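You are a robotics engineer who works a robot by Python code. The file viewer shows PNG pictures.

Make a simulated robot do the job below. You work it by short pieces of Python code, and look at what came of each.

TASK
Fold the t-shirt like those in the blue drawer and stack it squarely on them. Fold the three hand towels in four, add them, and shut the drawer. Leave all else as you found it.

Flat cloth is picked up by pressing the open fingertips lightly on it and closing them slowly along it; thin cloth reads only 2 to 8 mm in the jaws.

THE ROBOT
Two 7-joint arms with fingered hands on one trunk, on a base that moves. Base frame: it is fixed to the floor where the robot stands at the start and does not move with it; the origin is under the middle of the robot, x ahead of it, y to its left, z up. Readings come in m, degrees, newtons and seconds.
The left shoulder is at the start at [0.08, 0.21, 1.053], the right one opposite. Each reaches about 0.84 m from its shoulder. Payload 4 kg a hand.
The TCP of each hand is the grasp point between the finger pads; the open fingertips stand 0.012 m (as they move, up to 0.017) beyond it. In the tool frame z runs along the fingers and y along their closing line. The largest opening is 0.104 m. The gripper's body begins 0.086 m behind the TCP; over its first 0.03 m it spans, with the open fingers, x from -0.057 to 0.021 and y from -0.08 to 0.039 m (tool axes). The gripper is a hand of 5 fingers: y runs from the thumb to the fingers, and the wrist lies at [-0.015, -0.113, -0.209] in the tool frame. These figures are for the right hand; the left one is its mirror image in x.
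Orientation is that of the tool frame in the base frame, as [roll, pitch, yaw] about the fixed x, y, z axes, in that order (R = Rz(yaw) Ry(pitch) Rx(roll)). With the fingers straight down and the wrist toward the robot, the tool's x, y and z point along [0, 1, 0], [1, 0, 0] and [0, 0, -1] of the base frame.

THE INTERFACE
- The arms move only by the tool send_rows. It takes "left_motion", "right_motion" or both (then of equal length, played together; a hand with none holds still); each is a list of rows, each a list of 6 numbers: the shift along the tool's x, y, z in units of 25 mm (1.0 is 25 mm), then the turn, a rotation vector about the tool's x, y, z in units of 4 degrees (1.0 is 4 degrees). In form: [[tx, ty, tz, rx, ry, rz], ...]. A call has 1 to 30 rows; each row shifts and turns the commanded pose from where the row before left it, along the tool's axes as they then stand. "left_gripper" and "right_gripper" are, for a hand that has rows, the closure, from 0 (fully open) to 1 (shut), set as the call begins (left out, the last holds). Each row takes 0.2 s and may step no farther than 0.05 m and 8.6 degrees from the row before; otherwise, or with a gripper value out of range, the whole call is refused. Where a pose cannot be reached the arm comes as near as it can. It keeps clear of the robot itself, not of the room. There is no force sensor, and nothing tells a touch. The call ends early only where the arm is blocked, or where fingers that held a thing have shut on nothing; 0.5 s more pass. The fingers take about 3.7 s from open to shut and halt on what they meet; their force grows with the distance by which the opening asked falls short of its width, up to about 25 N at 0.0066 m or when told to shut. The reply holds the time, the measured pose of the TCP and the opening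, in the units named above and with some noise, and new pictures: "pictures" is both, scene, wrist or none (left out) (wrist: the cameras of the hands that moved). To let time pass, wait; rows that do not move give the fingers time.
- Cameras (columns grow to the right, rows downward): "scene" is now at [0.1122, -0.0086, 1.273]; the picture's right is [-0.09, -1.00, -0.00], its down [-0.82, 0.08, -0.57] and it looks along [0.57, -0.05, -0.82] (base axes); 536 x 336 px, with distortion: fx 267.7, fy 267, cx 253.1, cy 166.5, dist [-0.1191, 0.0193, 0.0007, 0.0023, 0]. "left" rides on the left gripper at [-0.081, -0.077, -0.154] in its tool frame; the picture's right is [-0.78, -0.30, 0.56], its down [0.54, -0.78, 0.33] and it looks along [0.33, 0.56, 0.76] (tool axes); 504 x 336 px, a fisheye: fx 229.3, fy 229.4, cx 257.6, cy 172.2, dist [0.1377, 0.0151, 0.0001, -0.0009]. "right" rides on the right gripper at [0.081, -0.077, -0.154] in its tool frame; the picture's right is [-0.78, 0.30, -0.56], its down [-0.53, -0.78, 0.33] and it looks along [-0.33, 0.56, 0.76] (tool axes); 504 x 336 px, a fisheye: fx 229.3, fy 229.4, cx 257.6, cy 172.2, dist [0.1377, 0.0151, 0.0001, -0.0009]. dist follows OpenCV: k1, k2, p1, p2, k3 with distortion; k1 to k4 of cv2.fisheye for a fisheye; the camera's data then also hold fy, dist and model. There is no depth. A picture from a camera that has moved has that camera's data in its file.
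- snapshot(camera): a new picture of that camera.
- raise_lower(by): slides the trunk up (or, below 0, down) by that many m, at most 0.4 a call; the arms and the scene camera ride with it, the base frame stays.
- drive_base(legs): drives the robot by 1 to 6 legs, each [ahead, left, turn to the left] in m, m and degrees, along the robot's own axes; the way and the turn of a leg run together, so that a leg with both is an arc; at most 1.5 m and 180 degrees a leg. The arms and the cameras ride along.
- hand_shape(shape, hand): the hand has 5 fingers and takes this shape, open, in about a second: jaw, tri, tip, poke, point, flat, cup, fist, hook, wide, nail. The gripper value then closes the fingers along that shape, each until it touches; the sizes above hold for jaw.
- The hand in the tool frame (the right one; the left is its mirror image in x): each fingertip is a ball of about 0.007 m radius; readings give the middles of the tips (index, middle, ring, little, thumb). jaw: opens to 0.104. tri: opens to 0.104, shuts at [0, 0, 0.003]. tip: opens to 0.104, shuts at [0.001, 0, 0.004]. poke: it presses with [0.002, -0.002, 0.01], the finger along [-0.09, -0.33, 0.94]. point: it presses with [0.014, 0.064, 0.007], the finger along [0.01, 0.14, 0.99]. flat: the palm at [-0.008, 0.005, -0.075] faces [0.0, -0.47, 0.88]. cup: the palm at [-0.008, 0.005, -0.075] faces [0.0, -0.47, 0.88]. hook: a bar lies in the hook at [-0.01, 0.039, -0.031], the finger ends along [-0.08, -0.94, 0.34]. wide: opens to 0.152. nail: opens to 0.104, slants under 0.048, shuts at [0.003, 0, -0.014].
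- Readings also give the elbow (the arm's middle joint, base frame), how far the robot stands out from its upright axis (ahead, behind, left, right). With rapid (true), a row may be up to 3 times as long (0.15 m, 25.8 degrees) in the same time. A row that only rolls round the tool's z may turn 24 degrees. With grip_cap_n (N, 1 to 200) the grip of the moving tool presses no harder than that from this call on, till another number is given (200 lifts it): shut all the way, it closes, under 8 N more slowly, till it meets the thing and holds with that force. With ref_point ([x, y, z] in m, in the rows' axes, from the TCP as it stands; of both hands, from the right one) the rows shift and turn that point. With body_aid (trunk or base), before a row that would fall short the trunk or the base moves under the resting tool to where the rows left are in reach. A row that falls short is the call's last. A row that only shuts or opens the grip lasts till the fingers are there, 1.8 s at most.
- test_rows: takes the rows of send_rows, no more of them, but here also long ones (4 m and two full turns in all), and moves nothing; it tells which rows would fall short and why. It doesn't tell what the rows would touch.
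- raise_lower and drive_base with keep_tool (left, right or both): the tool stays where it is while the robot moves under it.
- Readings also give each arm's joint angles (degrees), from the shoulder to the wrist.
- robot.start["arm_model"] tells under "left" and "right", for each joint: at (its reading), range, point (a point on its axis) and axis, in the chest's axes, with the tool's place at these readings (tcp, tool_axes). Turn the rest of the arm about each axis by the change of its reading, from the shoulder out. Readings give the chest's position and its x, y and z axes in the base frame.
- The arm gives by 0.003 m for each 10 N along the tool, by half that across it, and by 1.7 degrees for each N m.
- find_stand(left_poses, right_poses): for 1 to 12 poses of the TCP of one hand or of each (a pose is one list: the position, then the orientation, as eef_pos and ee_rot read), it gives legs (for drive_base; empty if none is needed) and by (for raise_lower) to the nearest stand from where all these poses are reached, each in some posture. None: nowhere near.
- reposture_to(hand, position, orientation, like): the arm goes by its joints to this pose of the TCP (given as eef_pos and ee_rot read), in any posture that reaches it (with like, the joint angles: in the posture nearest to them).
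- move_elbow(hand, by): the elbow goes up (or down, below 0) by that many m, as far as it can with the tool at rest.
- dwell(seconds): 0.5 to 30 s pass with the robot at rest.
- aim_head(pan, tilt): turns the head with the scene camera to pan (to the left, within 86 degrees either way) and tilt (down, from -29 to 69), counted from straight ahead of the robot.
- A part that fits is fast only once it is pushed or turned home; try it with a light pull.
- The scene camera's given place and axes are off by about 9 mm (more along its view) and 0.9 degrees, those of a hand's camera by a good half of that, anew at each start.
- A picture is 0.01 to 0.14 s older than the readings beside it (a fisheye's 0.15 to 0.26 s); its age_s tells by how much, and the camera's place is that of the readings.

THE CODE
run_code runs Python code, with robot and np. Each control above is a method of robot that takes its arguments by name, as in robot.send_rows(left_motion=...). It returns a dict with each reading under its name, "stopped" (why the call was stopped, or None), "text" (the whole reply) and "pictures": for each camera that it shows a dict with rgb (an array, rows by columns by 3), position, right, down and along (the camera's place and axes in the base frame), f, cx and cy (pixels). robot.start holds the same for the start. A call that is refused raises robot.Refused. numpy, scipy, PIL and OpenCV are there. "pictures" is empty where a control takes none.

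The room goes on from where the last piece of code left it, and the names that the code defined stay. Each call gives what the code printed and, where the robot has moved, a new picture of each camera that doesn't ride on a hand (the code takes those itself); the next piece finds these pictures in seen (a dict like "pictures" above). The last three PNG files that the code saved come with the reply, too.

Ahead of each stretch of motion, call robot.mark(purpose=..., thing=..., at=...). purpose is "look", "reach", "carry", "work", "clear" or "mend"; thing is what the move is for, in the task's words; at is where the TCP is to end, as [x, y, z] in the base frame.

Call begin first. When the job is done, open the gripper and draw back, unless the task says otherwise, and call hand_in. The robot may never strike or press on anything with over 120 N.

Request:
begin()

```text
The code runs in /workdir/runs/start0.
time_s: 0.0
left_eef_pos: [0.5497, 0.1805, 0.8854]
left_ee_rot: [-179.9, -0.3, 89.8]
left_gripper_width: 0.1037
left_shape: jaw
left_fingertips: [[-0.0062, 0.058, 0.0026], [0.0113, 0.0583, 0.0043], [0.0287, 0.0604, 0.0004], [0.0433, 0.0565, -0.0191], [-0.0005, -0.0592, 0.002]]
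left_joint angles: [-39.2, 62.2, 51.4, 99.6, -38.7, -97.9, -31.2]
left_elbow: [0.271, 0.034, 0.902]
right_eef_pos: [0.4163, -0.2675, 0.8256]
right_ee_rot: [-179.8, 0.1, 89.9]
right_gripper_width: 0.1037
right_shape: jaw
right_fingertips: [[0.0056, 0.0571, 0.0031], [-0.0107, 0.0586, 0.0041], [-0.0283, 0.0592, 0.0002], [-0.043, 0.0572, -0.0189], [-0.0002, -0.0592, 0.0027]]
right_joint angles: [72.9, 44.0, -66.2, 126.8, 38.9, -97.8, 23.2]
right_elbow: [0.122, -0.409, 0.832]
trunk travel left (down, up): [-0.428, 0.412]
robot x, y, heading: [0.0019, -0.001, 0.1]
stands out: [0.63, 0.27, 0.3, 0.48]
chest position: [0.0024, -0.001, 1.0529]
chest axes: [[1.0, 0.0, -0.0023], [0.0, 1.0, 0.001], [0.0023, -0.001, 1.0]]
head pan, tilt: [-5.3, 54.8]
at 0 s; pictures: scene
```

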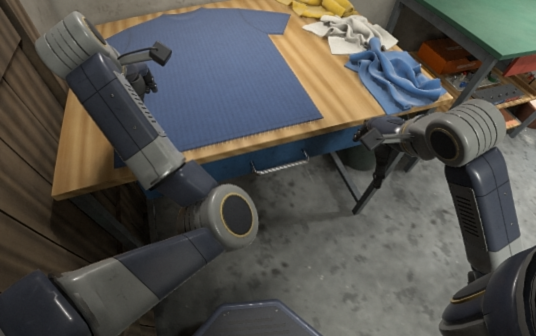

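```python
import numpy as np, cv2, json
from PIL import Image
def show(d,depth=0):
    for k,v in d.items():
        if isinstance(v,dict):
            print(' '*depth+k+':'); show(v,depth+2)
        elif isinstance(v,np.ndarray) and v.size>30: print(' '*depth+k,v.shape)
        else: print(' '*depth+k,':',v)
show(robot.start)
print([m for m in dir(robot) if not m.startswith('_')])
def save(p,name,s=2):
    im=Image.fromarray(p['rgb']); im=im.resize((int(im.width*s),int(im.height*s)),Image.LANCZOS); im.save(name)
for c in ['scene','left','right']:
    r=robot.snapshot(camera=c)
    if c=='scene': show(r)
    save(r['pictures'][c],c+'.png',2.5 if c=='scene' else 2)
```

```text
stopped : None
text : time_s: 0.0
left_eef_pos: [0.5497, 0.1805, 0.8854]
left_ee_rot: [-179.9, -0.3, 89.8]
left_gripper_width: 0.1037
left_shape: jaw
left_fingertips: [[-0.0062, 0.058, 0.0026], [0.0113, 0.0583, 0.0043], [0.0287, 0.0604, 0.0004], [0.0433, 0.0565, -0.0191], [-0.0005, -0.0592, 0.002]]
left_joint angles: [-39.2, 62.2, 51.4, 99.6, -38.7, -97.9, -31.2]
left_elbow: [0.271, 0.034, 0.902]
right_eef_pos: [0.4163, -0.2675, 0.8256]
right_ee_rot: [-179.8, 0.1, 89.9]
right_gripper_width: 0.1037
right_shape: jaw
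right_fingertips: [[0.0056, 0.0571, 0.0031], [-0.0107, 0.0586, 0.0041], [-0.0283, 0.0592, 0.0002], [-0.043, 0.0572, -0.0189], [-0.0002, -0.0592, 0.0027]]
right_joint angles: [72.9, 44.0, -66.2, 126.8, 38.9, -97.8, 23.2]
right_elbow: [0.122, -0.409, 0.832]
trunk travel left (down, up): [-0.428, 0.412]
robot x, y, heading: [0.0019, -0.001, 0.1]
stands out: [0.63, 0.27, 0.3, 0.48]
chest position: [0.0024, -0.001, 1.0529]
chest axes: [[1.0, 0.0, -0.0023], [0.0, 1.0, 0.001], [0.0023, -0.001, 1.0]]
head pan, tilt: [-5.3, 54.8]
time_s : 0.0
left_eef_pos : [0.5497, 0.1805, 0.8854]
left_ee_rot : [-179.9, -0.3, 89.8]
left_gripper_width : 0.1037
left_shape : jaw
left_fingertips : [[-0.0062, 0.058, 0.0026], [0.0113, 0.0583, 0.0043], [0.0287, 0.0604, 0.0004], [0.0433, 0.0565, -0.0191], [-0.0005, -0.0592, 0.002]]
left_joint angles : [-39.2, 62.2, 51.4, 99.6, -38.7, -97.9, -31.2]
left_elbow : [0.271, 0.034, 0.902]
right_eef_pos : [0.4163, -0.2675, 0.8256]
right_ee_rot : [-179.8, 0.1, 89.9]
right_gripper_width : 0.1037
right_shape : jaw
right_fingertips : [[0.0056, 0.0571, 0.0031], [-0.0107, 0.0586, 0.0041], [-0.0283, 0.0592, 0.0002], [-0.043, 0.0572, -0.0189], [-0.0002, -0.0592, 0.0027]]
right_joint angles : [72.9, 44.0, -66.2, 126.8, 38.9, -97.8, 23.2]
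right_elbow : [0.122, -0.409, 0.832]
trunk travel left (down, up) : [-0.428, 0.412]
robot x, y, heading : [0.0019, -0.001, 0.1]
stands out : [0.63, 0.27, 0.3, 0.48]
chest position : [0.0024, -0.001, 1.0529]
chest axes : [[1.0, 0.0, -0.0023], [0.0, 1.0, 0.001], [0.0023, -0.001, 1.0]]
head pan, tilt : [-5.3, 54.8]
pictures:
  scene:
    position : [ 0.1122 -0.0086  1.273 ]
    right : [-9.240e-02 -9.957e-01 -7.000e-04]
    down : [-0.8152  0.0761 -0.5742]
    along : [ 0.5718 -0.0524 -0.8187]
    f : 267.7
    cx : 253.1
    cy : 166.5
    fy : 267.0
    dist : [-0.1191  0.0193  0.0007  0.0023  0.    ]
    model : radial
    age_s : 0.018
    rgb (336, 536, 3)
  right:
    position : [ 0.3405 -0.1862  0.98  ]
    right : [ 0.2972 -0.7758  0.5566]
    down : [-0.7789 -0.5341 -0.3287]
    along : [ 0.5523 -0.3358 -0.763 ]
    f : 229.3
    cx : 257.6
    cy : 172.2
    fy : 229.4
    dist : [ 1.377e-01  1.510e-02  1.000e-04 -9.000e-04]
    model : fisheye
    age_s : 0.178
    rgb (336, 504, 3)
  left:
    position : [0.4724 0.0988 1.04  ]
    right : [-0.3001 -0.7723 -0.5599]
    down : [-0.775   0.5397 -0.329 ]
    along : [ 0.5562  0.3352 -0.7604]
    f : 229.3
    cx : 257.6
    cy : 172.2
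    fy : 229.4
    dist : [ 1.377e-01  1.510e-02  1.000e-04 -9.000e-04]
    model : fisheye
    age_s : 0.192
    rgb (336, 504, 3)
arm_model:
  left:
    at : [-39.19, 62.16, 51.38, 99.56, -38.65, -97.87, -31.2]
    range : [[-107.0, 107.0], [-66.0, 124.0], [-147.0, 147.0], [2.0, 147.0], [-164.0, 164.0], [-115.0, 115.0], [-172.0, 172.0]]
    point : [[0.0774, 0.2111, 0.0701], [0.0776, 0.211, 0.0001], [0.1393, 0.1607, -0.0418], [0.2691, 0.0348, -0.1504], [0.3103, 0.0933, -0.0833], [0.4315, 0.1971, 0.0437], [0.4738, 0.1971, -0.012]]
    axis : [[-0.0023, 0.001, 1.0], [-0.6318, -0.7751, -0.0007], [-0.6865, 0.5592, 0.4648], [-0.1132, -0.7136, 0.6913], [-0.5943, -0.509, -0.6227], [0.4089, -0.8579, 0.311], [-0.6046, 0.0006, 0.7965]]
    slides : [False, False, False, False, False, False, False]
    tcp : [0.5456, 0.1822, -0.1651]
    tool_axes : [[0.0043, 1.0, 0.0026], [1.0, -0.0043, 0.0035], [0.0035, 0.0026, -1.0]]
  right:
    at : [72.92, 44.02, -66.22, 126.8, 38.89, -97.85, 23.22]
    range : [[-107.0, 107.0], [-66.0, 124.0], [-147.0, 147.0], [2.0, 147.0], [-164.0, 164.0], [-115.0, 115.0], [-172.0, 172.0]]
    point : [[0.0774, -0.2089, 0.0705], [0.0776, -0.209, 0.0005], [0.0961, -0.2688, -0.0641], [0.1201, -0.4083, -0.2206], [0.1672, -0.36, -0.1494], [0.2988, -0.28, -0.0156], [0.341, -0.2803, -0.0714]]
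    axis : [[0.0023, -0.001, -1.0], [-0.9559, -0.2937, -0.0019], [0.2058, -0.665, -0.718], [-0.1937, -0.7468, 0.6362], [0.6449, 0.3918, 0.6562], [0.3134, -0.9187, 0.2405], [0.6025, -0.0034, -0.7981]]
    slides : [False, False, False, False, False, False, False]
    tcp : [0.4125, -0.2659, -0.2247]
    tool_axes : [[0.0014, 1.0, -0.0032], [1.0, -0.0014, 0.0009], [0.0009, -0.0032, -1.0]]
['Refused', 'start']
stopped : None
text : taken
taken : 
pictures:
  scene:
    position : [ 0.1122 -0.0086  1.273 ]
    right : [-9.240e-02 -9.957e-01 -7.000e-04]
    down : [-0.8152  0.0761 -0.5742]
    along : [ 0.5718 -0.0524 -0.8187]
    f : 267.7
    cx : 253.1
    cy : 166.5
    fy : 267.0
    dist : [-0.1191  0.0193  0.0007  0.0023  0.    ]
    model : radial
    age_s : 0.018
    rgb (336, 536, 3)
at 0 s; pictures: scene.png, left.png, right.png
```

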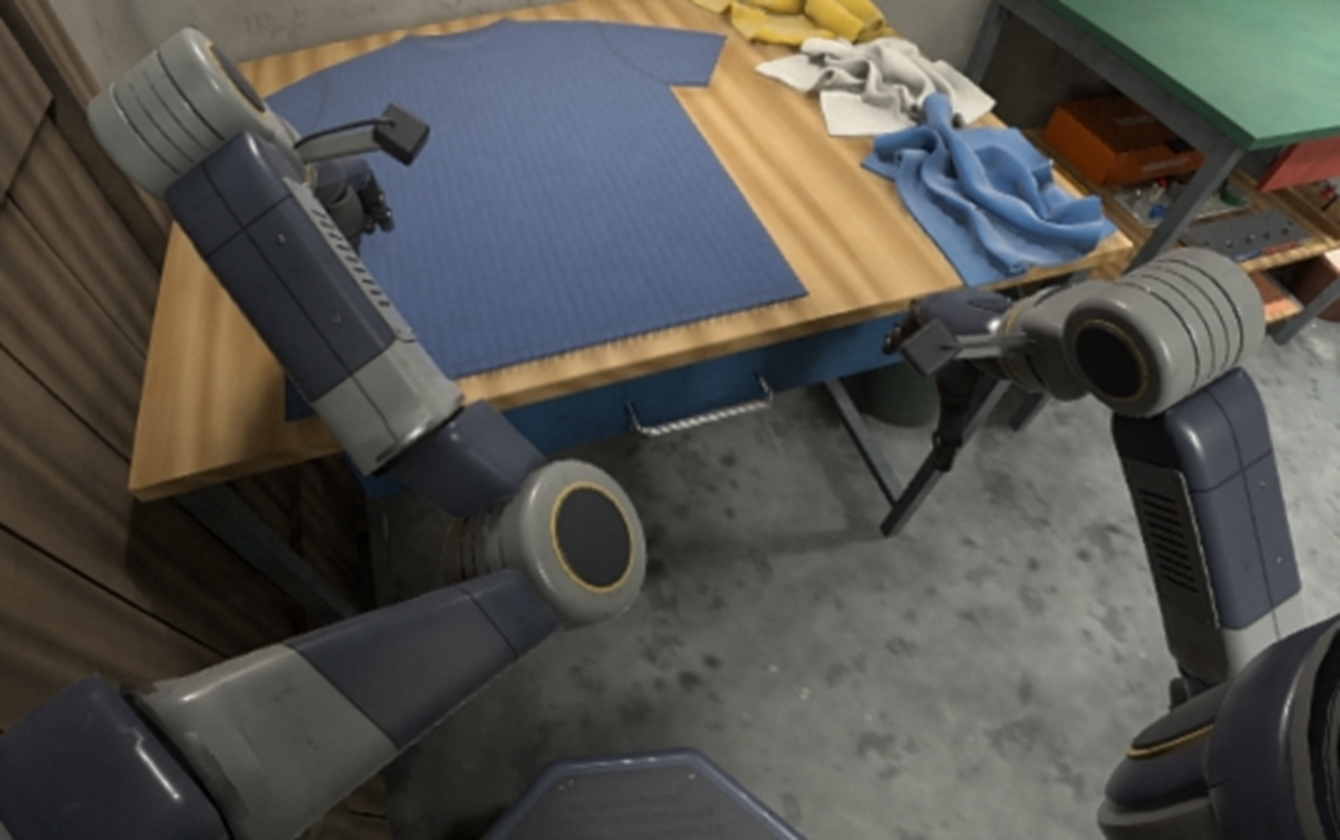

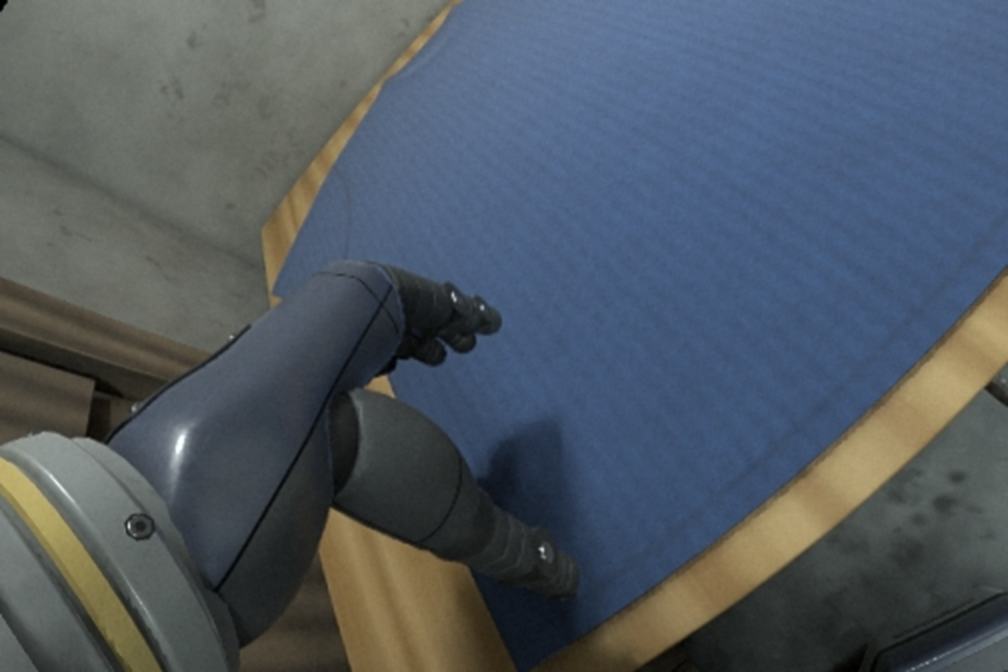

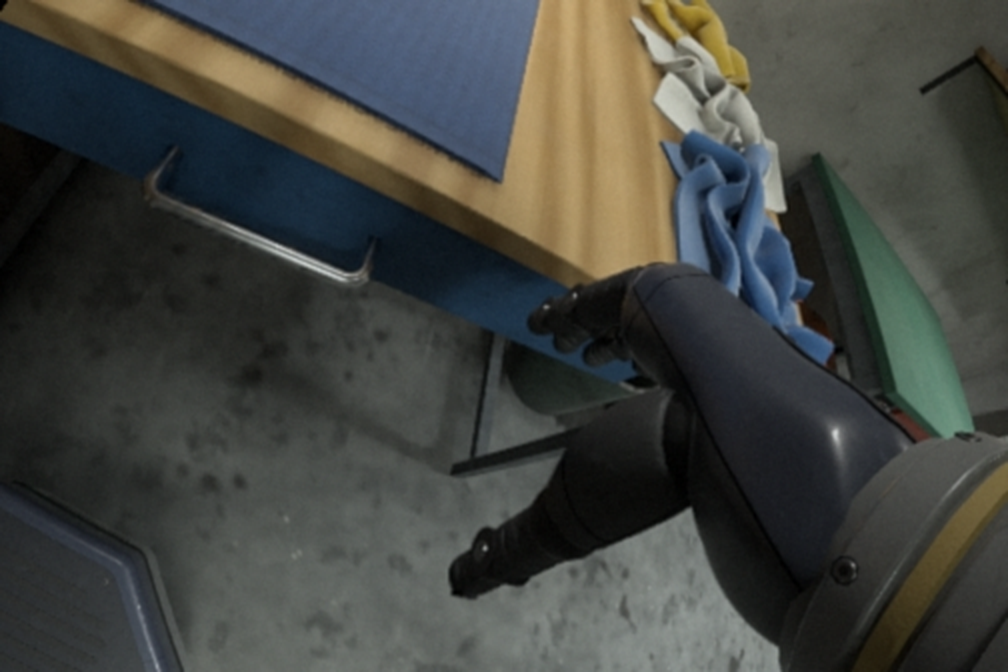

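```python
from scipy.spatial.transform import Rotation as Rot, Slerp
def KD(p):
    K=np.array([[p['f'],0,p['cx']],[0,p.get('fy',p['f']),p['cy']],[0,0,1.]]); return K,np.array(p['dist'],float)
def camR(p):
    M=np.array([p['right'],p['down'],p['along']],float).T
    u,_,v=np.linalg.svd(M); return u@v
def ray(p,uv):
    K,D=KD(p); a=np.array(uv,float).reshape(-1,1,2)
    if p['model']=='fisheye': n=cv2.fisheye.undistortPoints(a,K,D[:4])
    else: n=cv2.undistortPointsIter(a,K,D,None,None,(cv2.TERM_CRITERIA_COUNT|cv2.TERM_CRITERIA_EPS,100,1e-9))
    n=n.reshape(-1,2); d=np.c_[n,np.ones(len(n))]@camR(p).T
    d/=np.linalg.norm(d,axis=1)[:,None]
    return d[0] if np.ndim(uv)==1 else d
def onz(p,uv,z):
    d=np.atleast_2d(ray(p,uv)); o=np.array(p['position'],float)
    P=o+d*((z-o[2])/d[:,2])[:,None]
    return P[0] if np.ndim(uv)==1 else P
def proj(p,P):
    K,D=KD(p); Q=(np.atleast_2d(P)-np.array(p['position']))@camR(p)
    if p['model']=='fisheye':
        r=np.hypot(Q[:,0],Q[:,1]); th=np.arctan2(r,Q[:,2]); td=th*(1+D[0]*th**2+D[1]*th**4+D[2]*th**6+D[3]*th**8)
        s=td/np.maximum(r,1e-9); uv=np.c_[K[0,0]*Q[:,0]*s+K[0,2],K[1,1]*Q[:,1]*s+K[1,2]]
    else:
        zz=np.maximum(Q[:,2],1e-6); x=Q[:,0]/zz; y=Q[:,1]/zz; r2=x*x+y*y
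        k=1+D[0]*r2+D[1]*r2**2+D[4]*r2**3
        xd=x*k+2*D[2]*x*y+D[3]*(r2+2*x*x); yd=y*k+D[2]*(r2+2*y*y)+2*D[3]*x*y
        uv=np.c_[K[0,0]*xd+K[0,2],K[1,1]*yd+K[1,2]]; uv[(Q[:,2]<=0.01)|(r2>4)]=-1e4
    return uv[0] if np.ndim(P)==1 else uv
def tri(obs):
    A=np.zeros((3,3));b=np.zeros(3)
    for p,uv in obs:
        d=ray(p,uv); M=np.eye(3)-np.outer(d,d); A+=M; b+=M@np.array(p['position'])
    X=np.linalg.solve(A,b)
    return X.round(4),[np.round(proj(p,X)-np.array(uv),1).tolist() for p,uv in obs]
def snap(c): return robot.snapshot(camera=c)['pictures'][c]
def crop(p,name,box,s=6):
    im=Image.fromarray(p['rgb']).crop(box); im=im.resize((im.width*s,im.height*s),Image.BICUBIC); im.save(name)
S0,L0,R0=snap('scene'),snap('left'),snap('right')
def px(u,v,s): return [(u+.5)/s-.5,(v+.5)/s-.5]
print('hem R',tri([(S0,px(806,294,2.5)),(R0,px(502,181,2))]))
print('hem L',tri([(S0,px(285,421,2.5)),(L0,px(520,672,2))]))
print('handle L foot',tri([(S0,px(630,405,2.5)),(R0,px(176,149,2))]))
print('handle R foot',tri([(S0,px(759,375,2.5)),(R0,px(375,240,2))]))
print('handle L',tri([(S0,px(641,433,2.5)),(R0,px(148,197,2))]))
print('handle R',tri([(S0,px(771,402,2.5)),(R0,px(362,280,2))]))
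print('blue towel corner',tri([(S0,px(861,164,2.5)),(R0,px(660,142,2))]))
print('white towel corner',tri([(S0,px(755,69,2.5)),(R0,px(630,18,2))]))
print('white towel corner2',tri([(S0,px(828,135,2.5)),(R0,px(654,100,2))]))
print('collar',tri([(S0,px(412,37,2.5)),(L0,px(386,80,2))]))
print(tri([(S0,px(887,532,2.5)),(R0,px(452,472,2))]))
```

```text
hem R (array([ 0.5685, -0.22  ,  0.8034]), [[-0.9, 1.6], [3.3, -1.4]])
hem L (array([0.4589, 0.2654, 0.8118]), [[-0.4, -0.2], [0.8, -0.1]])
handle L foot (array([ 0.5069, -0.0419,  0.7234]), [[0.3, 1.4], [1.3, -2.6]])
handle R foot (array([ 0.5249, -0.1761,  0.7362]), [[0.1, 0.9], [0.9, -1.5]])
handle L (array([ 0.4728, -0.0506,  0.7199]), [[0.6, 1.9], [1.4, -4.0]])
handle R (array([ 0.4968, -0.1837,  0.7294]), [[0.1, 0.2], [0.2, -0.4]])
blue towel corner (array([ 0.8042, -0.3494,  0.7905]), [[-2.2, 0.9], [3.2, 1.1]])
white towel corner (array([ 1.0364, -0.2622,  0.796 ]), [[-2.0, 1.5], [3.3, 0.3]])
white towel corner2 (array([ 0.8632, -0.3243,  0.7958]), [[-1.5, 0.8], [2.3, 0.6]])
collar (array([1.3067, 0.2683, 0.7592]), [[-0.6, -0.1], [0.6, -0.4]])
(array([ 0.6076, -0.5374,  0.1165]), [[-0.7, -0.1], [0.5, 0.6]])
at 0 s; pictures: none, as the robot has not moved
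```

```python
def ortho(p,name,xr,yr,z,res=0.0012,F=None,grid=0.1,pts=None,ret=False,gain=1.0):
    # picture: up = +x, left = +y ; F: 2D frame (ox,oy,theta)
    xs=np.arange(xr[1],xr[0],-res); ys=np.arange(yr[1],yr[0],-res)
    X,Y=np.meshgrid(xs,ys,indexing='ij')
    if F is not None:
        c,s=np.cos(np.radians(F[2])),np.sin(np.radians(F[2])); Xb=F[0]+c*X-s*Y; Yb=F[1]+s*X+c*Y
    else: Xb,Yb=X,Y
    uv=proj(p,np.c_[Xb.ravel(),Yb.ravel(),np.full(X.size,z)]).astype(np.float32)
    im=cv2.remap(p['rgb'],uv[:,0].reshape(X.shape),uv[:,1].reshape(X.shape),cv2.INTER_CUBIC)
    if gain!=1: im=np.clip(255*(im/255.)**(1/gain),0,255).astype(np.uint8)
    raw=im.copy()
    if grid:
        ov=im.copy()
        for x in np.arange(np.ceil(xr[0]/grid)*grid,xr[1],grid):
            r=int(round((xr[1]-x)/res)); cv2.line(ov,(0,r),(im.shape[1],r),(255,255,255),1)
        for y in np.arange(np.ceil(yr[0]/grid)*grid,yr[1],grid):
            c_=int(round((yr[1]-y)/res)); cv2.line(ov,(c_,0),(c_,im.shape[0]),(255,255,255),1)
        im=cv2.addWeighted(ov,.25,im,.75,0)
        for x in np.arange(np.ceil(xr[0]/grid)*grid,xr[1],grid):
            r=int(round((xr[1]-x)/res)); cv2.putText(im,'%.2f'%x,(2,r-2),0,.42,(255,60,60),1,cv2.LINE_AA)
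        for y in np.arange(np.ceil(yr[0]/grid)*grid,yr[1],grid):
            c_=int(round((yr[1]-y)/res)); cv2.putText(im,'%.2f'%y,(c_+2,12),0,.42,(255,60,60),1,cv2.LINE_AA)
    if pts is not None:
        for q in pts: cv2.circle(im,(int(round((yr[1]-q[1])/res)),int(round((xr[1]-q[0])/res))),4,(255,0,0),1,cv2.LINE_AA)
    if name: Image.fromarray(im).save(name)
    if ret: return raw
ortho(S0,'o.png',(0.3,1.5),(-0.8,0.6),0.80)
for n,uv in dict(FL=(130,487),FR=(1133,244),BL=(238,63),Bm=(577,2),hemR=(806,294),hemL=(285,421)).items(): print(n,onz(S0,px(*uv,2.5),0.80).round(3))
```

```text
FL [0.41  0.403 0.8  ]
FR [ 0.634 -0.636  0.8  ]
BL [1.186 0.523 0.8  ]
Bm [ 1.302 -0.022  0.8  ]
hemR [ 0.577 -0.225  0.8  ]
hemL [0.467 0.271 0.8  ]
at 0 s; pictures: o.png
```

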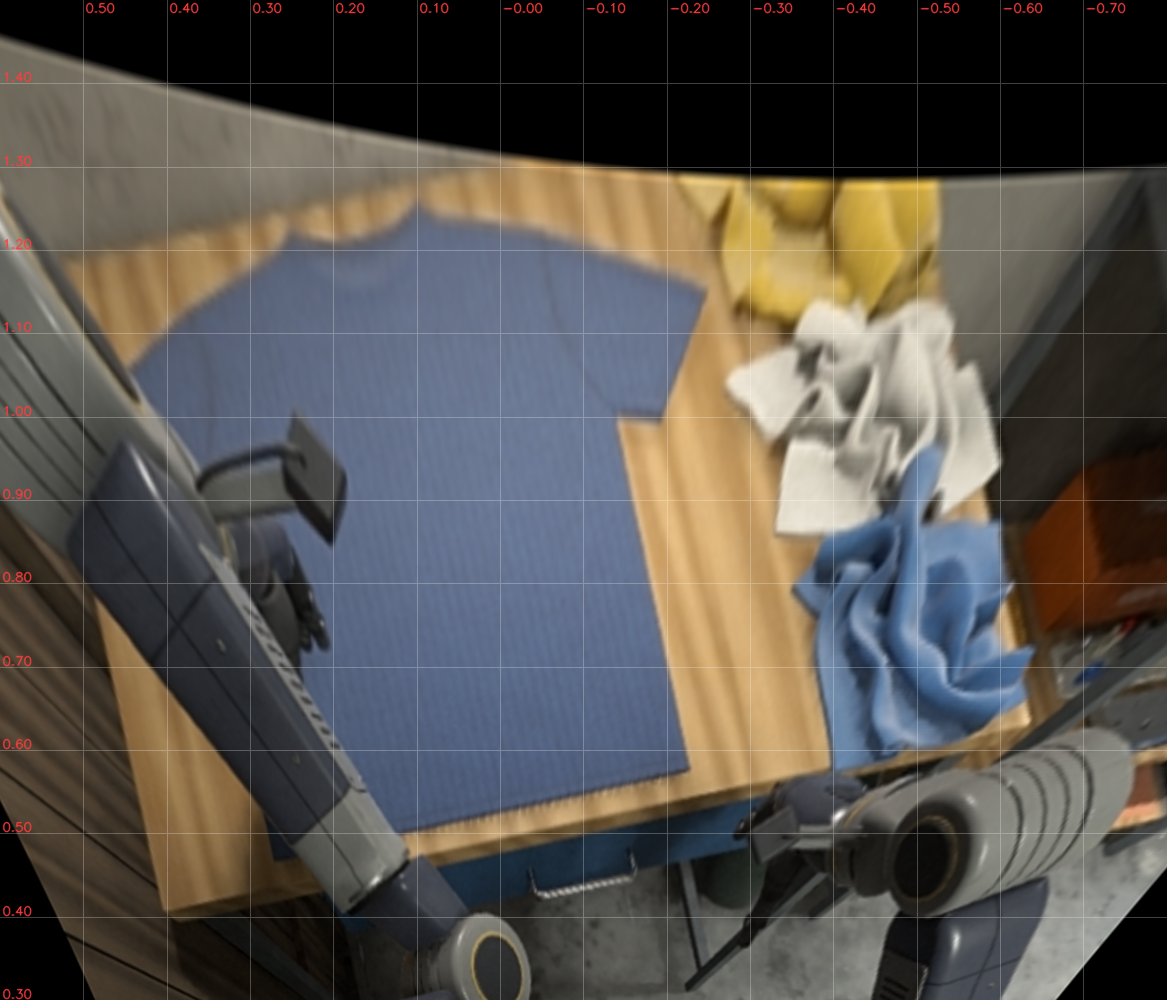

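```python
robot.mark(purpose='look',thing='table and the room beside it',at=[0.9,0.3,0.8])
r=robot.aim_head(pan=55,tilt=40); SL=r['pictures']['scene']; save(SL,'a.png',2)
r=robot.aim_head(pan=-20,tilt=38); SR=r['pictures']['scene']; save(SR,'b.png',2.5)
```

```text
at 4 s; pictures: scene, a.png, b.png
```

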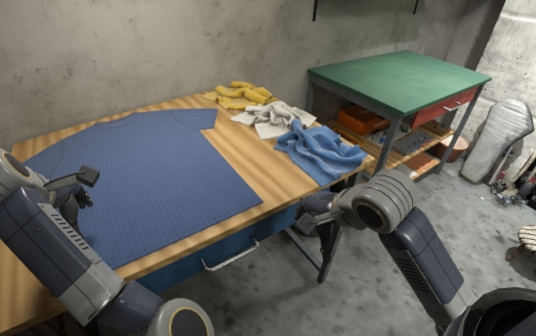

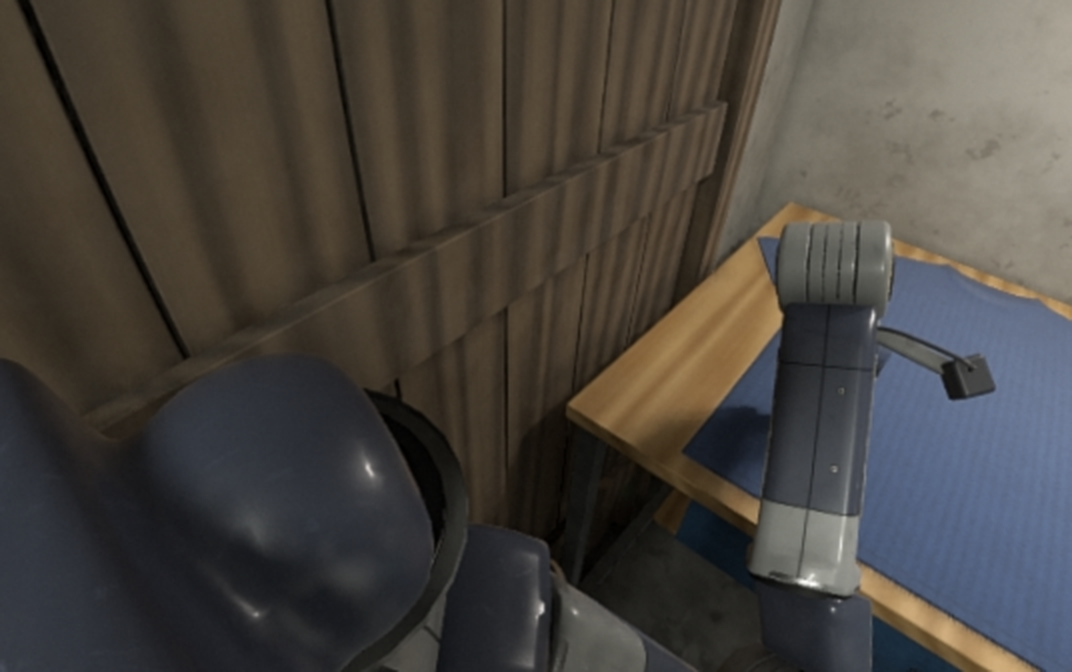

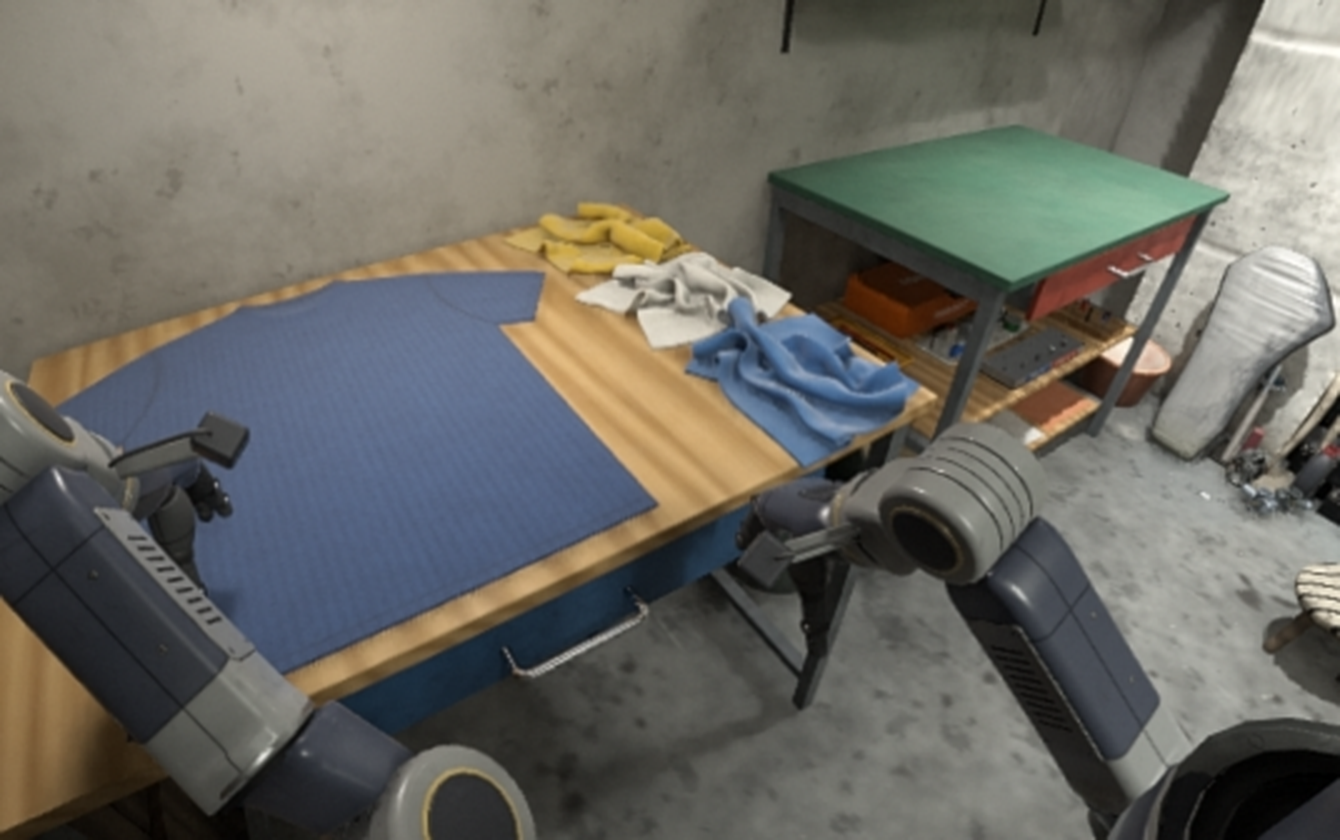

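```python
TH=12.2; TO=np.array([0.522,-0.1165,0.]); RT=Rot.from_euler('z',TH,degrees=True).as_matrix(); FT=(TO[0],TO[1],TH)
def toT(P): return (np.asarray(P,float)-TO)@RT
def toB(P): return np.asarray(P,float)@RT.T+TO
X,e=tri([(SL,px(725,102,2)),(L0,px(93,378,2))]); print(X,e,toT(X))
X,e=tri([(SL,px(713,174,2)),(L0,px(90,430,2))]); print(X,e,toT(X))
X,e=tri([(SL,px(791,203,2)),(L0,px(262,231,2))]); print('BL',X,e,toT(X))
X,e=tri([(SL,px(757,237,2)),(L0,px(274,293,2))]); print('sleeve',X,e,toT(X))
X,e=tri([(SL,px(683,452,2)),(L0,px(521,674,2))]); print('hem',X,e,toT(X))
for uv in [(725,102),(505,201),(372,262),(190,358)]:
    print([toT(onz(SL,px(*uv,2),z)).round(3) for z in (0.9,0.95,1.0)])
ortho(SR,'o.png',(-0.15,0.9),(-0.8,0.65),0.80,F=FT)
ortho(SL,'o2.png',(-0.4,0.9),(-0.1,0.9),0.80,F=FT,res=0.0016)
```

```text
[0.7984 0.5569 1.0224] [[-8.4, 15.4], [-21.0, -16.4]] [0.41246387 0.59978169 1.0224    ]
[0.6813 0.4651 0.9988] [[-4.1, 5.9], [-9.3, -8.6]] [0.27860885 0.53480104 0.9988    ]
BL [1.1414 0.556  0.8068] [[-1.4, 1.3], [-1.1, -2.0]] [0.74752733 0.52641761 0.8068    ]
sleeve [0.9588 0.5133 0.8036] [[-1.0, 1.3], [-1.4, -1.7]] [0.56002762 0.52326986 0.8036    ]
hem [0.4579 0.2633 0.815 ] [[-0.1, -0.2], [0.5, 0.0]] [0.0176088  0.38476848 0.815     ]
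[array([1.03, 0.82, 0.9 ]), array([0.851, 0.752, 0.95 ]), array([0.673, 0.683, 1.   ])]
[array([0.209, 0.834, 0.9  ]), array([0.135, 0.764, 0.95 ]), array([0.06 , 0.694, 1.   ])]
[array([-0.052,  0.843,  0.9  ]), array([-0.094,  0.772,  0.95 ]), array([-0.136,  0.701,  1.   ])]
[array([-0.316,  0.838,  0.9  ]), array([-0.324,  0.768,  0.95 ]), array([-0.333,  0.697,  1.   ])]
at 4 s; pictures: o.png, o2.png
```

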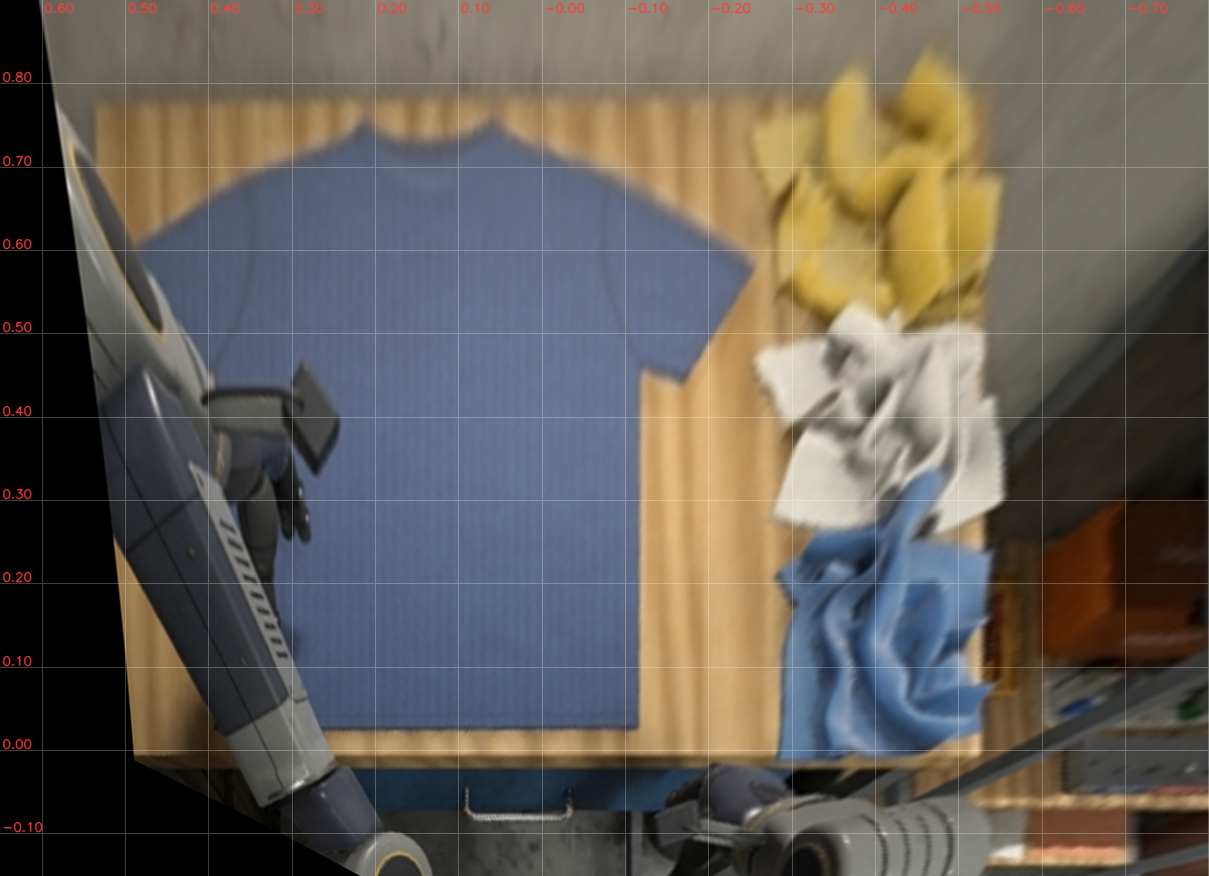

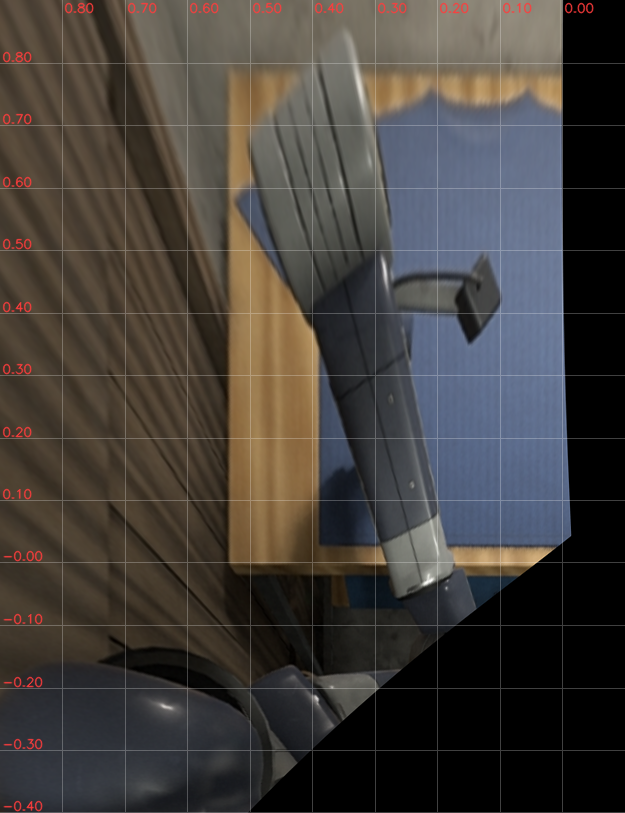

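```python
from scipy.optimize import least_squares
AM=robot.start['arm_model']
ST={k:v for k,v in robot.start.items() if k not in('pictures','text','arm_model')}
def upd(r):
    for k,v in r.items():
        if k not in('pictures','text','arm_model'): ST[k]=v
    return r
def rotv(a,t):
    K=np.array([[0,-a[2],a[1]],[a[2],0,-a[0]],[-a[1],a[0],0]]); return np.eye(3)+np.sin(t)*K+(1-np.cos(t))*K@K
_M={h:dict(at=np.array(AM[h]['at']),P=np.array(AM[h]['point']),A=np.array([np.array(a)/np.linalg.norm(a) for a in AM[h]['axis']]),tcp=np.array(AM[h]['tcp']),Rt=Rot.from_matrix(np.array(AM[h]['tool_axes']).T).as_matrix(),rng=np.array(AM[h]['range'])) for h in('left','right')}
def fk(h,q):
    m=_M[h]; R=np.eye(3); t=np.zeros(3); pts=[]; ax=[]
    for i in range(7):
        pts.append(R@m['P'][i]+t); ax.append(R@m['A'][i])
        Ri=rotv(m['A'][i],np.radians(q[i]-m['at'][i])); t=t+R@(m['P'][i]-Ri@m['P'][i]); R=R@Ri
    return R@m['tcp']+t,R@m['Rt'],np.array(pts),np.array(ax)
def ik(h,p,R,q0,it=80,elbow=None):
    m=_M[h]; q=np.array(q0,float); lo=m['rng'][:,0]+2; hi=m['rng'][:,1]-2
    for k in range(it):
        t,Rc,pts,ax=fk(h,q); e=np.r_[p-t,0.3*Rot.from_matrix(R@Rc.T).as_rotvec()]
        J=np.vstack([np.cross(ax,t-pts).T,0.3*ax.T]); free=np.ones(7,bool)
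        for _ in range(3):
            Jf=J*free; Ji=Jf.T@np.linalg.inv(Jf@Jf.T+2e-4*np.eye(6)); dq=Ji@e
            if elbow is not None and k<it-15:
                Je=np.cross(ax,pts[3]-pts).T; Je[:,3:]=0
                dq=dq+(np.eye(7)-Ji@Jf)@((Je.T@(elbow-pts[3]))*free)*4
            bad=((q<=lo+1e-6)&(dq<0))|((q>=hi-1e-6)&(dq>0))
            if not (bad&free).any(): break
            free&=~bad
        dq=np.degrees(dq); dq*=min(1,15/max(1e-9,abs(dq).max())); q=np.clip(q+dq,lo,hi)
        if elbow is None and np.linalg.norm(e)<3e-4: break
    t,Rc,pts,ax=fk(h,q)
    return q,np.linalg.norm(p-t)+0.3*Rot.from_matrix(R@Rc.T).magnitude(),pts
RD=np.array([[0,1,0],[1,0,0],[0,0,-1.]]).T
def ori(yaw=0,tilt=0,side=0):
    # table frame. yaw about z; tilt>0: fingers point toward tool +y (away from the wrist); side>0: fingers point toward tool +x
    return Rot.from_euler('z',yaw,degrees=True).as_matrix()@RD@Rot.from_euler('x',-tilt,degrees=True).as_matrix()@Rot.from_euler('y',side,degrees=True).as_matrix()
def postures(h,p,R,base,n=24,seed=0):
    # base=(x,y,heading,chest z) in table frame
    Rb=Rot.from_euler('z',base[2],degrees=True).as_matrix(); c=np.array([base[0],base[1],base[3]])
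    pl=(np.array(p)-c)@Rb; Rl=Rb.T@R; rs=np.random.RandomState(seed); out=[]
    for i in range(n):
        q0=_M[h]['rng'][:,0]+rs.rand(7)*(_M[h]['rng'][:,1]-_M[h]['rng'][:,0]); q0*=0.7
        q,e,pts=ik(h,pl,Rl,q0)
        if e<0.002: out.append((q.round(0),(pts[3]@Rb.T+c).round(3),np.minimum(q-_M[h]['rng'][:,0],_M[h]['rng'][:,1]-q).min().round(0)))
    return out
for o in sorted(postures('left',[0.0,0.38,0.9],ori(),(-0.55,0.15,0,1.053),40),key=lambda o:o[1][1]): print(o)
print()
for o in sorted(postures('right',[-0.036,0,0.725],ori(0,55),(-0.62,0.15,0,1.053),30),key=lambda o:o[1][1]): print(o)
print()
for o in sorted(postures('right',[-0.38,0,0.725],ori(0,55),(-0.62,0.15,0,1.053),30),key=lambda o:o[1][1]): print(o)
```

```text
(array([-41., 121., 107.,  98.,  94.,  50., 116.]), array([-0.295,  0.179,  1.214]), np.float64(3.0))
(array([-41., 121., 107.,  98., -86., -50., -64.]), array([-0.295,  0.18 ,  1.214]), np.float64(3.0))
(array([-36.,  72.,  61.,  98., -46., -95., -44.]), array([-0.254,  0.18 ,  0.954]), np.float64(20.0))
(array([-41., 122., 108.,  98.,  94.,  49., 116.]), array([-0.295,  0.181,  1.217]), np.float64(2.0))
(array([-41., 122., 108.,  98.,  94.,  49., 116.]), array([-0.296,  0.182,  1.218]), np.float64(2.0))
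(array([-34.,  69.,  56.,  98., -41., -98., -40.]), array([-0.253,  0.194,  0.934]), np.float64(17.0))
(array([-31.,  65.,  51.,  98., 144., 101., 144.]), array([-0.251,  0.212,  0.914]), np.float64(14.0))
(array([ -27.,   61.,   45.,   98.,  -31., -104.,  -32.]), array([-0.25 ,  0.232,  0.897]), np.float64(11.0))
(array([ -26.,   60.,   43.,   98.,  -30., -104.,  -31.]), array([-0.25 ,  0.239,  0.891]), np.float64(11.0))
(array([ -24.,   59.,   40.,   98.,  -28., -105.,  -29.]), array([-0.25 ,  0.247,  0.886]), np.float64(10.0))
(array([-21.,  57.,  36.,  98., 156., 107., 154.]), array([-0.25 ,  0.262,  0.877]), np.float64(8.0))
(array([ -16.,   54.,   29.,   98.,  -19., -108.,  -22.]), array([-0.25 ,  0.285,  0.865]), np.float64(7.0))
(array([ -14.,   54.,   26.,   98.,  -16., -109.,  -20.]), array([-0.251,  0.295,  0.861]), np.float64(6.0))
(array([  -6.,   51.,   15.,   98.,   -8., -110.,  -13.]), array([-0.253,  0.332,  0.85 ]), np.float64(5.0))
(array([  -0.,   50.,    7.,   98.,   -2., -111.,   -8.]), array([-0.254,  0.358,  0.846]), np.float64(4.0))
(array([   2.,   50.,    4.,   98.,    1., -111.,   -6.]), array([-0.255,  0.369,  0.845]), np.float64(4.0))
(array([   6.,   50.,   -1.,   98.,    4., -111.,   -3.]), array([-0.257,  0.383,  0.845]), np.float64(4.0))
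(array([  12.,   50.,   -9.,   98.,   10., -110.,    2.]), array([-0.259,  0.41 ,  0.847]), np.float64(5.0))
(array([  34.,   58.,  -39.,   98.,   33., -103.,   22.]), array([-0.275,  0.511,  0.883]), np.float64(12.0))
(array([ 41.,  64., -50.,  98.,  41., -98.,  28.]), array([-0.282,  0.545,  0.911]), np.float64(17.0))
(array([ 48.,  75., -63.,  98.,  53., -89.,  37.]), array([-0.295,  0.587,  0.965]), np.float64(26.0))

(array([-105.,  -19.,   75.,   87.,  -89.,  -29.,  109.]), array([-0.535, -0.161,  0.771]), np.float64(2.0))
(array([-105.,  -19.,   75.,   87.,  -89.,  -29.,  109.]), array([-0.535, -0.161,  0.771]), np.float64(2.0))
(array([-97., -11.,  76.,  87.,  81.,  21., -70.]), array([-0.554, -0.121,  0.759]), np.float64(10.0))
(array([-90.,  -7.,  74.,  87.,  74.,  17., -67.]), array([-0.561, -0.099,  0.756]), np.float64(17.0))
(array([  99.,    4., -113.,   87., -111.,  -15.,  115.]), array([-0.565, -0.086,  0.755]), np.float64(8.0))
(array([ -78.,   -4.,   65.,   87., -113.,  -14.,  116.]), array([-0.565, -0.082,  0.755]), np.float64(29.0))
(array([ 105.,    3., -118.,   87.,   66.,   14.,  -63.]), array([-0.566, -0.081,  0.755]), np.float64(2.0))
(array([-70.,  -3.,  58.,  87.,  65.,  13., -62.]), array([-0.567, -0.077,  0.754]), np.float64(37.0))
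(array([-46.,  -2.,  35.,  87.,  60.,  12., -59.]), array([-0.568, -0.07 ,  0.754]), np.float64(60.0))
(array([-48.,  -2.,  37.,  87.,  61.,  12., -59.]), array([-0.568, -0.07 ,  0.754]), np.float64(59.0))
(array([ -37.,   -2.,   27.,   87., -120.,  -12.,  121.]), array([-0.568, -0.068,  0.754]), np.float64(44.0))
(array([ -13.,   -1.,    4.,   87., -123.,  -11.,  123.]), array([-0.569, -0.064,  0.754]), np.float64(41.0))
(array([-12.,  -1.,   2.,  87.,  57.,  11., -57.]), array([-0.569, -0.064,  0.754]), np.float64(60.0))
(array([ -7.,  -1.,  -3.,  87.,  57.,  11., -56.]), array([-0.569, -0.063,  0.754]), np.float64(60.0))
(array([ 18.,  -2., -26.,  87.,  54.,  11., -54.]), array([-0.57 , -0.06 ,  0.754]), np.float64(60.0))
(array([ 24.,  -2., -32.,  87.,  53.,  10., -53.]), array([-0.57 , -0.058,  0.754]), np.float64(60.0))
(array([ 24.,  -2., -32.,  87.,  53.,  10., -54.]), array([-0.57 , -0.058,  0.754]), np.float64(60.0))
(array([ 30.,  -2., -38.,  87.,  51.,  10., -52.]), array([-0.57 , -0.057,  0.754]), np.float64(60.0))
(array([ 47.,  -3., -54.,  87.,  47.,   9., -49.]), array([-0.571, -0.052,  0.754]), np.float64(60.0))
(array([  55.,   -3.,  -61.,   87., -136.,   -9.,  134.]), array([-0.571, -0.048,  0.754]), np.float64(28.0))
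(array([ 78., -11., -76.,  87., -21.,   7.,  10.]), array([-0.573, -0.005,  0.759]), np.float64(29.0))
(array([ 82., -14., -77.,  87., -42.,   9.,  29.]), array([-0.572,  0.012,  0.763]), np.float64(25.0))
(array([ -75.,   44.,  117.,   87.,   80.,  -40., -126.]), array([-0.505,  0.153,  0.843]), np.float64(30.0))
(array([ 105.,  -44.,  -62.,   87., -101.,   40.,   53.]), array([-0.503,  0.154,  0.845]), np.float64(2.0))
(array([ -54.,   68.,  137.,   87.,   56.,  -67., -140.]), array([-0.385,  0.177,  0.954]), np.float64(10.0))

(array([ -74.,  -49.,  -19.,  110., -106.,  -95.,  117.]), array([-0.601, -0.291,  0.871]), np.float64(17.0))
(array([ -64.,  -52.,  -20.,  110., -112.,  -87.,  120.]), array([-0.644, -0.284,  0.883]), np.float64(14.0))
(array([ -92.,  -45.,  -17.,  110.,  -97., -108.,  114.]), array([-0.528, -0.284,  0.854]), np.float64(7.0))
(array([ -63.,  -52.,  -20.,  110., -113.,  -86.,  120.]), array([-0.651, -0.283,  0.885]), np.float64(14.0))
(array([ -98.,  -44.,  -15.,  110.,  -94., -112.,  114.]), array([-0.507, -0.277,  0.85 ]), np.float64(3.0))
(array([-56., -54., -20., 110.,  63.,  81., -58.]), array([-0.678, -0.274,  0.892]), np.float64(12.0))
(array([ -53.,  -55.,  -20.,  110., -119.,  -79.,  123.]), array([-0.69 , -0.269,  0.896]), np.float64(11.0))
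(array([ -50.,  -56.,  -20.,  110., -121.,  -76.,  125.]), array([-0.703, -0.262,  0.9  ]), np.float64(10.0))
(array([-49., -56., -19., 110.,  58.,  75., -55.]), array([-0.708, -0.259,  0.902]), np.float64(10.0))
(array([-30., -62., -17., 110.,  41.,  62., -43.]), array([-0.777, -0.199,  0.928]), np.float64(4.0))
(array([-29., -62., -17., 110.,  41.,  62., -42.]), array([-0.778, -0.197,  0.928]), np.float64(4.0))
(array([-22., -64., -16., 110.,  33.,  58., -36.]), array([-0.798, -0.167,  0.937]), np.float64(2.0))
(array([-21., -64., -15., 110.,  32.,  57., -35.]), array([-0.801, -0.162,  0.939]), np.float64(2.0))
(array([-21., -64., -15., 110.,  32.,  57., -35.]), array([-0.801, -0.162,  0.939]), np.float64(2.0))
(array([-21., -64., -15., 110.,  32.,  57., -35.]), array([-0.801, -0.162,  0.939]), np.float64(2.0))
(array([-21., -64., -15., 110.,  32.,  57., -35.]), array([-0.801, -0.162,  0.939]), np.float64(2.0))
(array([ 95., -61.,  18., 110., -86., 111.,  49.]), array([-0.514,  0.21 ,  0.923]), np.float64(4.0))
(array([ 95., -60.,  18., 110., -86., 112.,  49.]), array([-0.511,  0.21 ,  0.922]), np.float64(3.0))
(array([  89.,  -62.,   17.,  110.,   98., -106., -131.]), array([-0.542,  0.215,  0.93 ]), np.float64(4.0))
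(array([  82.,  -64.,   15.,  110.,  102., -100., -132.]), array([-0.573,  0.217,  0.938]), np.float64(2.0))
(array([  86.,  -63.,   16.,  110.,  100., -103., -132.]), array([-0.556,  0.217,  0.934]), np.float64(3.0))
(array([ 82., -64.,  15., 110., -78., 100.,  48.]), array([-0.576,  0.217,  0.939]), np.float64(2.0))
(array([ 82., -64.,  15., 110., -78., 100.,  48.]), array([-0.576,  0.217,  0.939]), np.float64(2.0))
at 4 s; pictures: none, as the robot has not moved
```

```python
import time
def meas(h):
    p=toT(ST[h+'_eef_pos']); R=RT.T@Rot.from_euler('xyz',ST[h+'_ee_rot'],degrees=True).as_matrix(); return p,R
CMD={}
def sync(hs=('left','right')):
    for h in hs: CMD[h]=meas(h)
sync()
def base():
    x,y,hd=ST['robot x, y, heading']; p=toT([x,y,0]); return np.array([p[0],p[1],hd-TH,ST['chest position'][2]])
def status():
    print('t',ST['time_s'],'base',base().round(3),'stands',ST['stands out'])
    for h in('left','right'):
        p,R=meas(h); print(h,p.round(4),'z',R[:,2].round(2),'y',R[:,1].round(2),'w',ST[h+'_gripper_width'],'err',(p-CMD[h][0]).round(4),'q',np.round(ST[h+'_joint angles']).astype(int).tolist(),'elb',toT(ST[h+'_elbow']).round(2))
def mark(purpose,thing,at): robot.mark(purpose=purpose,thing=thing,at=[float(v) for v in toB(at).round(3)])
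def drive_to(x,y,hd=0,**kw):
    b=base(); th=np.radians(hd-b[2]); a=np.radians(b[2])+th/2; d=np.array([x-b[0],y-b[1]])
    l=np.array([np.cos(a)*d[0]+np.sin(a)*d[1],-np.sin(a)*d[0]+np.cos(a)*d[1]])/np.sinc(th/2/np.pi)
    r=upd(robot.drive_base(legs=[[float(l[0]),float(l[1]),float(np.degrees(th))]],**kw)); sync()
    if r['stopped']: print('STOPPED',r['stopped'])
    return r
def lift_to(z,**kw):
    r=upd(robot.raise_lower(by=float(z-ST['chest position'][2]),**kw)); sync()
    if r['stopped']: print('STOPPED',r['stopped'])
    return r
def head(pan,tilt):
    r=upd(robot.aim_head(pan=pan,tilt=tilt)); return r['pictures']['scene']
def path(start,wps,step=0.03,rstep=6.,n=None,smooth=True,ease=True):
    """poses through waypoints [(p,R or None)], corners rounded by a spline"""
    from scipy.interpolate import PchipInterpolator,interp1d
    P=[np.array(start[0],float)]; Rs=[start[1]]
    for w in wps:
        P.append(np.array(w[0],float)); Rs.append(Rs[-1] if w[1] is None else w[1])
    P=np.array(P); RR=Rot.from_matrix(np.array(Rs))
    c=np.array([max(np.linalg.norm(P[i+1]-P[i])/step,np.degrees((RR[i].inv()*RR[i+1]).magnitude())/rstep,1e-3) for i in range(len(P)-1)])
    s=np.r_[0,np.cumsum(c)]
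    if n is None: n=int(np.ceil(s[-1]))+(1 if ease and s[-1]>2 else 0)
    n=max(n,1)
    w=np.ones(n)
    if ease and n>=4: w[0]=w[-1]=0.5
    u=np.minimum(np.cumsum(w)/w.sum()*s[-1],s[-1])
    f=PchipInterpolator(s,P) if (smooth and len(P)>2) else interp1d(s,P,axis=0)
    return list(zip(f(u),Slerp(s,RR)(u).as_matrix()))
def rows_of(start,poses):
    p,R=start; rows=[]
    for q,Q in poses:
        rows.append([float(v) for v in np.r_[R.T@(q-p)/0.025,np.degrees(Rot.from_matrix(R.T@Q).as_rotvec())/4]]); p,R=q,Q
    return rows
def play(PL=None,PR=None,gl=None,gr=None,pictures='none',quiet=False,**kw):
    PS={h:P for h,P in(('left',PL),('right',PR)) if P is not None}; G={'left':gl,'right':gr}
    n=max(len(P) for P in PS.values())
    for h in PS: PS[h]=list(PS[h])+[PS[h][-1]]*(n-len(PS[h]))
    k=int(np.ceil(n/30)); m=int(np.ceil(n/k))
    for i in range(0,n,m):
        a={}
        for h,P in PS.items():
            a[h+'_motion']=rows_of(CMD[h],P[i:i+m])
            if G[h] is not None and i==0: a[h+'_gripper']=float(G[h])
        if pictures!='none' and i+m>=n: a['pictures']=pictures
        r=upd(robot.send_rows(**a,**kw))
        for h,P in PS.items(): CMD[h]=P[i:i+m][-1]
        bad=r['stopped'] is not None
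        for h in PS:
            if np.linalg.norm(meas(h)[0]-CMD[h][0])>0.012: bad=True; print(h,'off by',(meas(h)[0]-CMD[h][0]).round(3))
        if bad:
            print('STOPPED',r['stopped'],'|',r['text'][:300] if r['stopped'] is None else ''); sync(list(PS)); r['bad']=True; return r
    r['bad']=False
    return r
def plan(L=None,R=None,step=0.03,rstep=6.,n=None,start=None,**kw):
    W={h:w for h,w in(('left',L),('right',R)) if w is not None}; s=start or CMD
    if n is None: n=max(len(path(s[h],w,step,rstep,**kw)) for h,w in W.items())
    P={h:path(s[h],w,step,rstep,n=n,**kw) for h,w in W.items()}
    return P.get('left'),P.get('right')
def go(L=None,R=None,step=0.03,rstep=6.,n=None,smooth=True,ease=True,**kw):
    return play(*plan(L,R,step,rstep,n,smooth=smooth,ease=ease),**kw)
def test(PL=None,PR=None):
    a={}
    for h,P in(('left',PL),('right',PR)):
        if P is not None:
            if len(P)>30: P=[P[i] for i in np.linspace(0,len(P)-1,30).round().astype(int)]
            a[h+'_motion']=rows_of(CMD[h],P)
    print(robot.test_rows(**a)['text'])
mark('reach','blue drawer handle',[-0.036,0,0.725])
lift_to(1.22)
drive_to(-0.62,0.15,0)
S=head(-8,55); save(S,'a.png',2.5); status()
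```

```text
t 9.4 base [-0.622  0.154 -0.1    1.22 ] stands [0.63, 0.27, 0.3, 0.48]
left [-0.0698  0.3311  1.0525] z [-0.    0.01 -1.  ] y [ 1.   -0.01 -0.  ] w 0.1037 err [0.0002 0.0003 0.    ] q [-39, 62, 52, 100, -39, -98, -31] elb [-0.35  0.19  1.07]
right [-0.205  -0.1164  0.9928] z [-0.01  0.   -1.  ] y [ 1.   -0.01 -0.01] w 0.1037 err [0.0002 0.0002 0.0001] q [73, 44, -66, 127, 39, -98, 23] elb [-0.5  -0.26  1.  ]
at 9 s; pictures: scene, a.png
```

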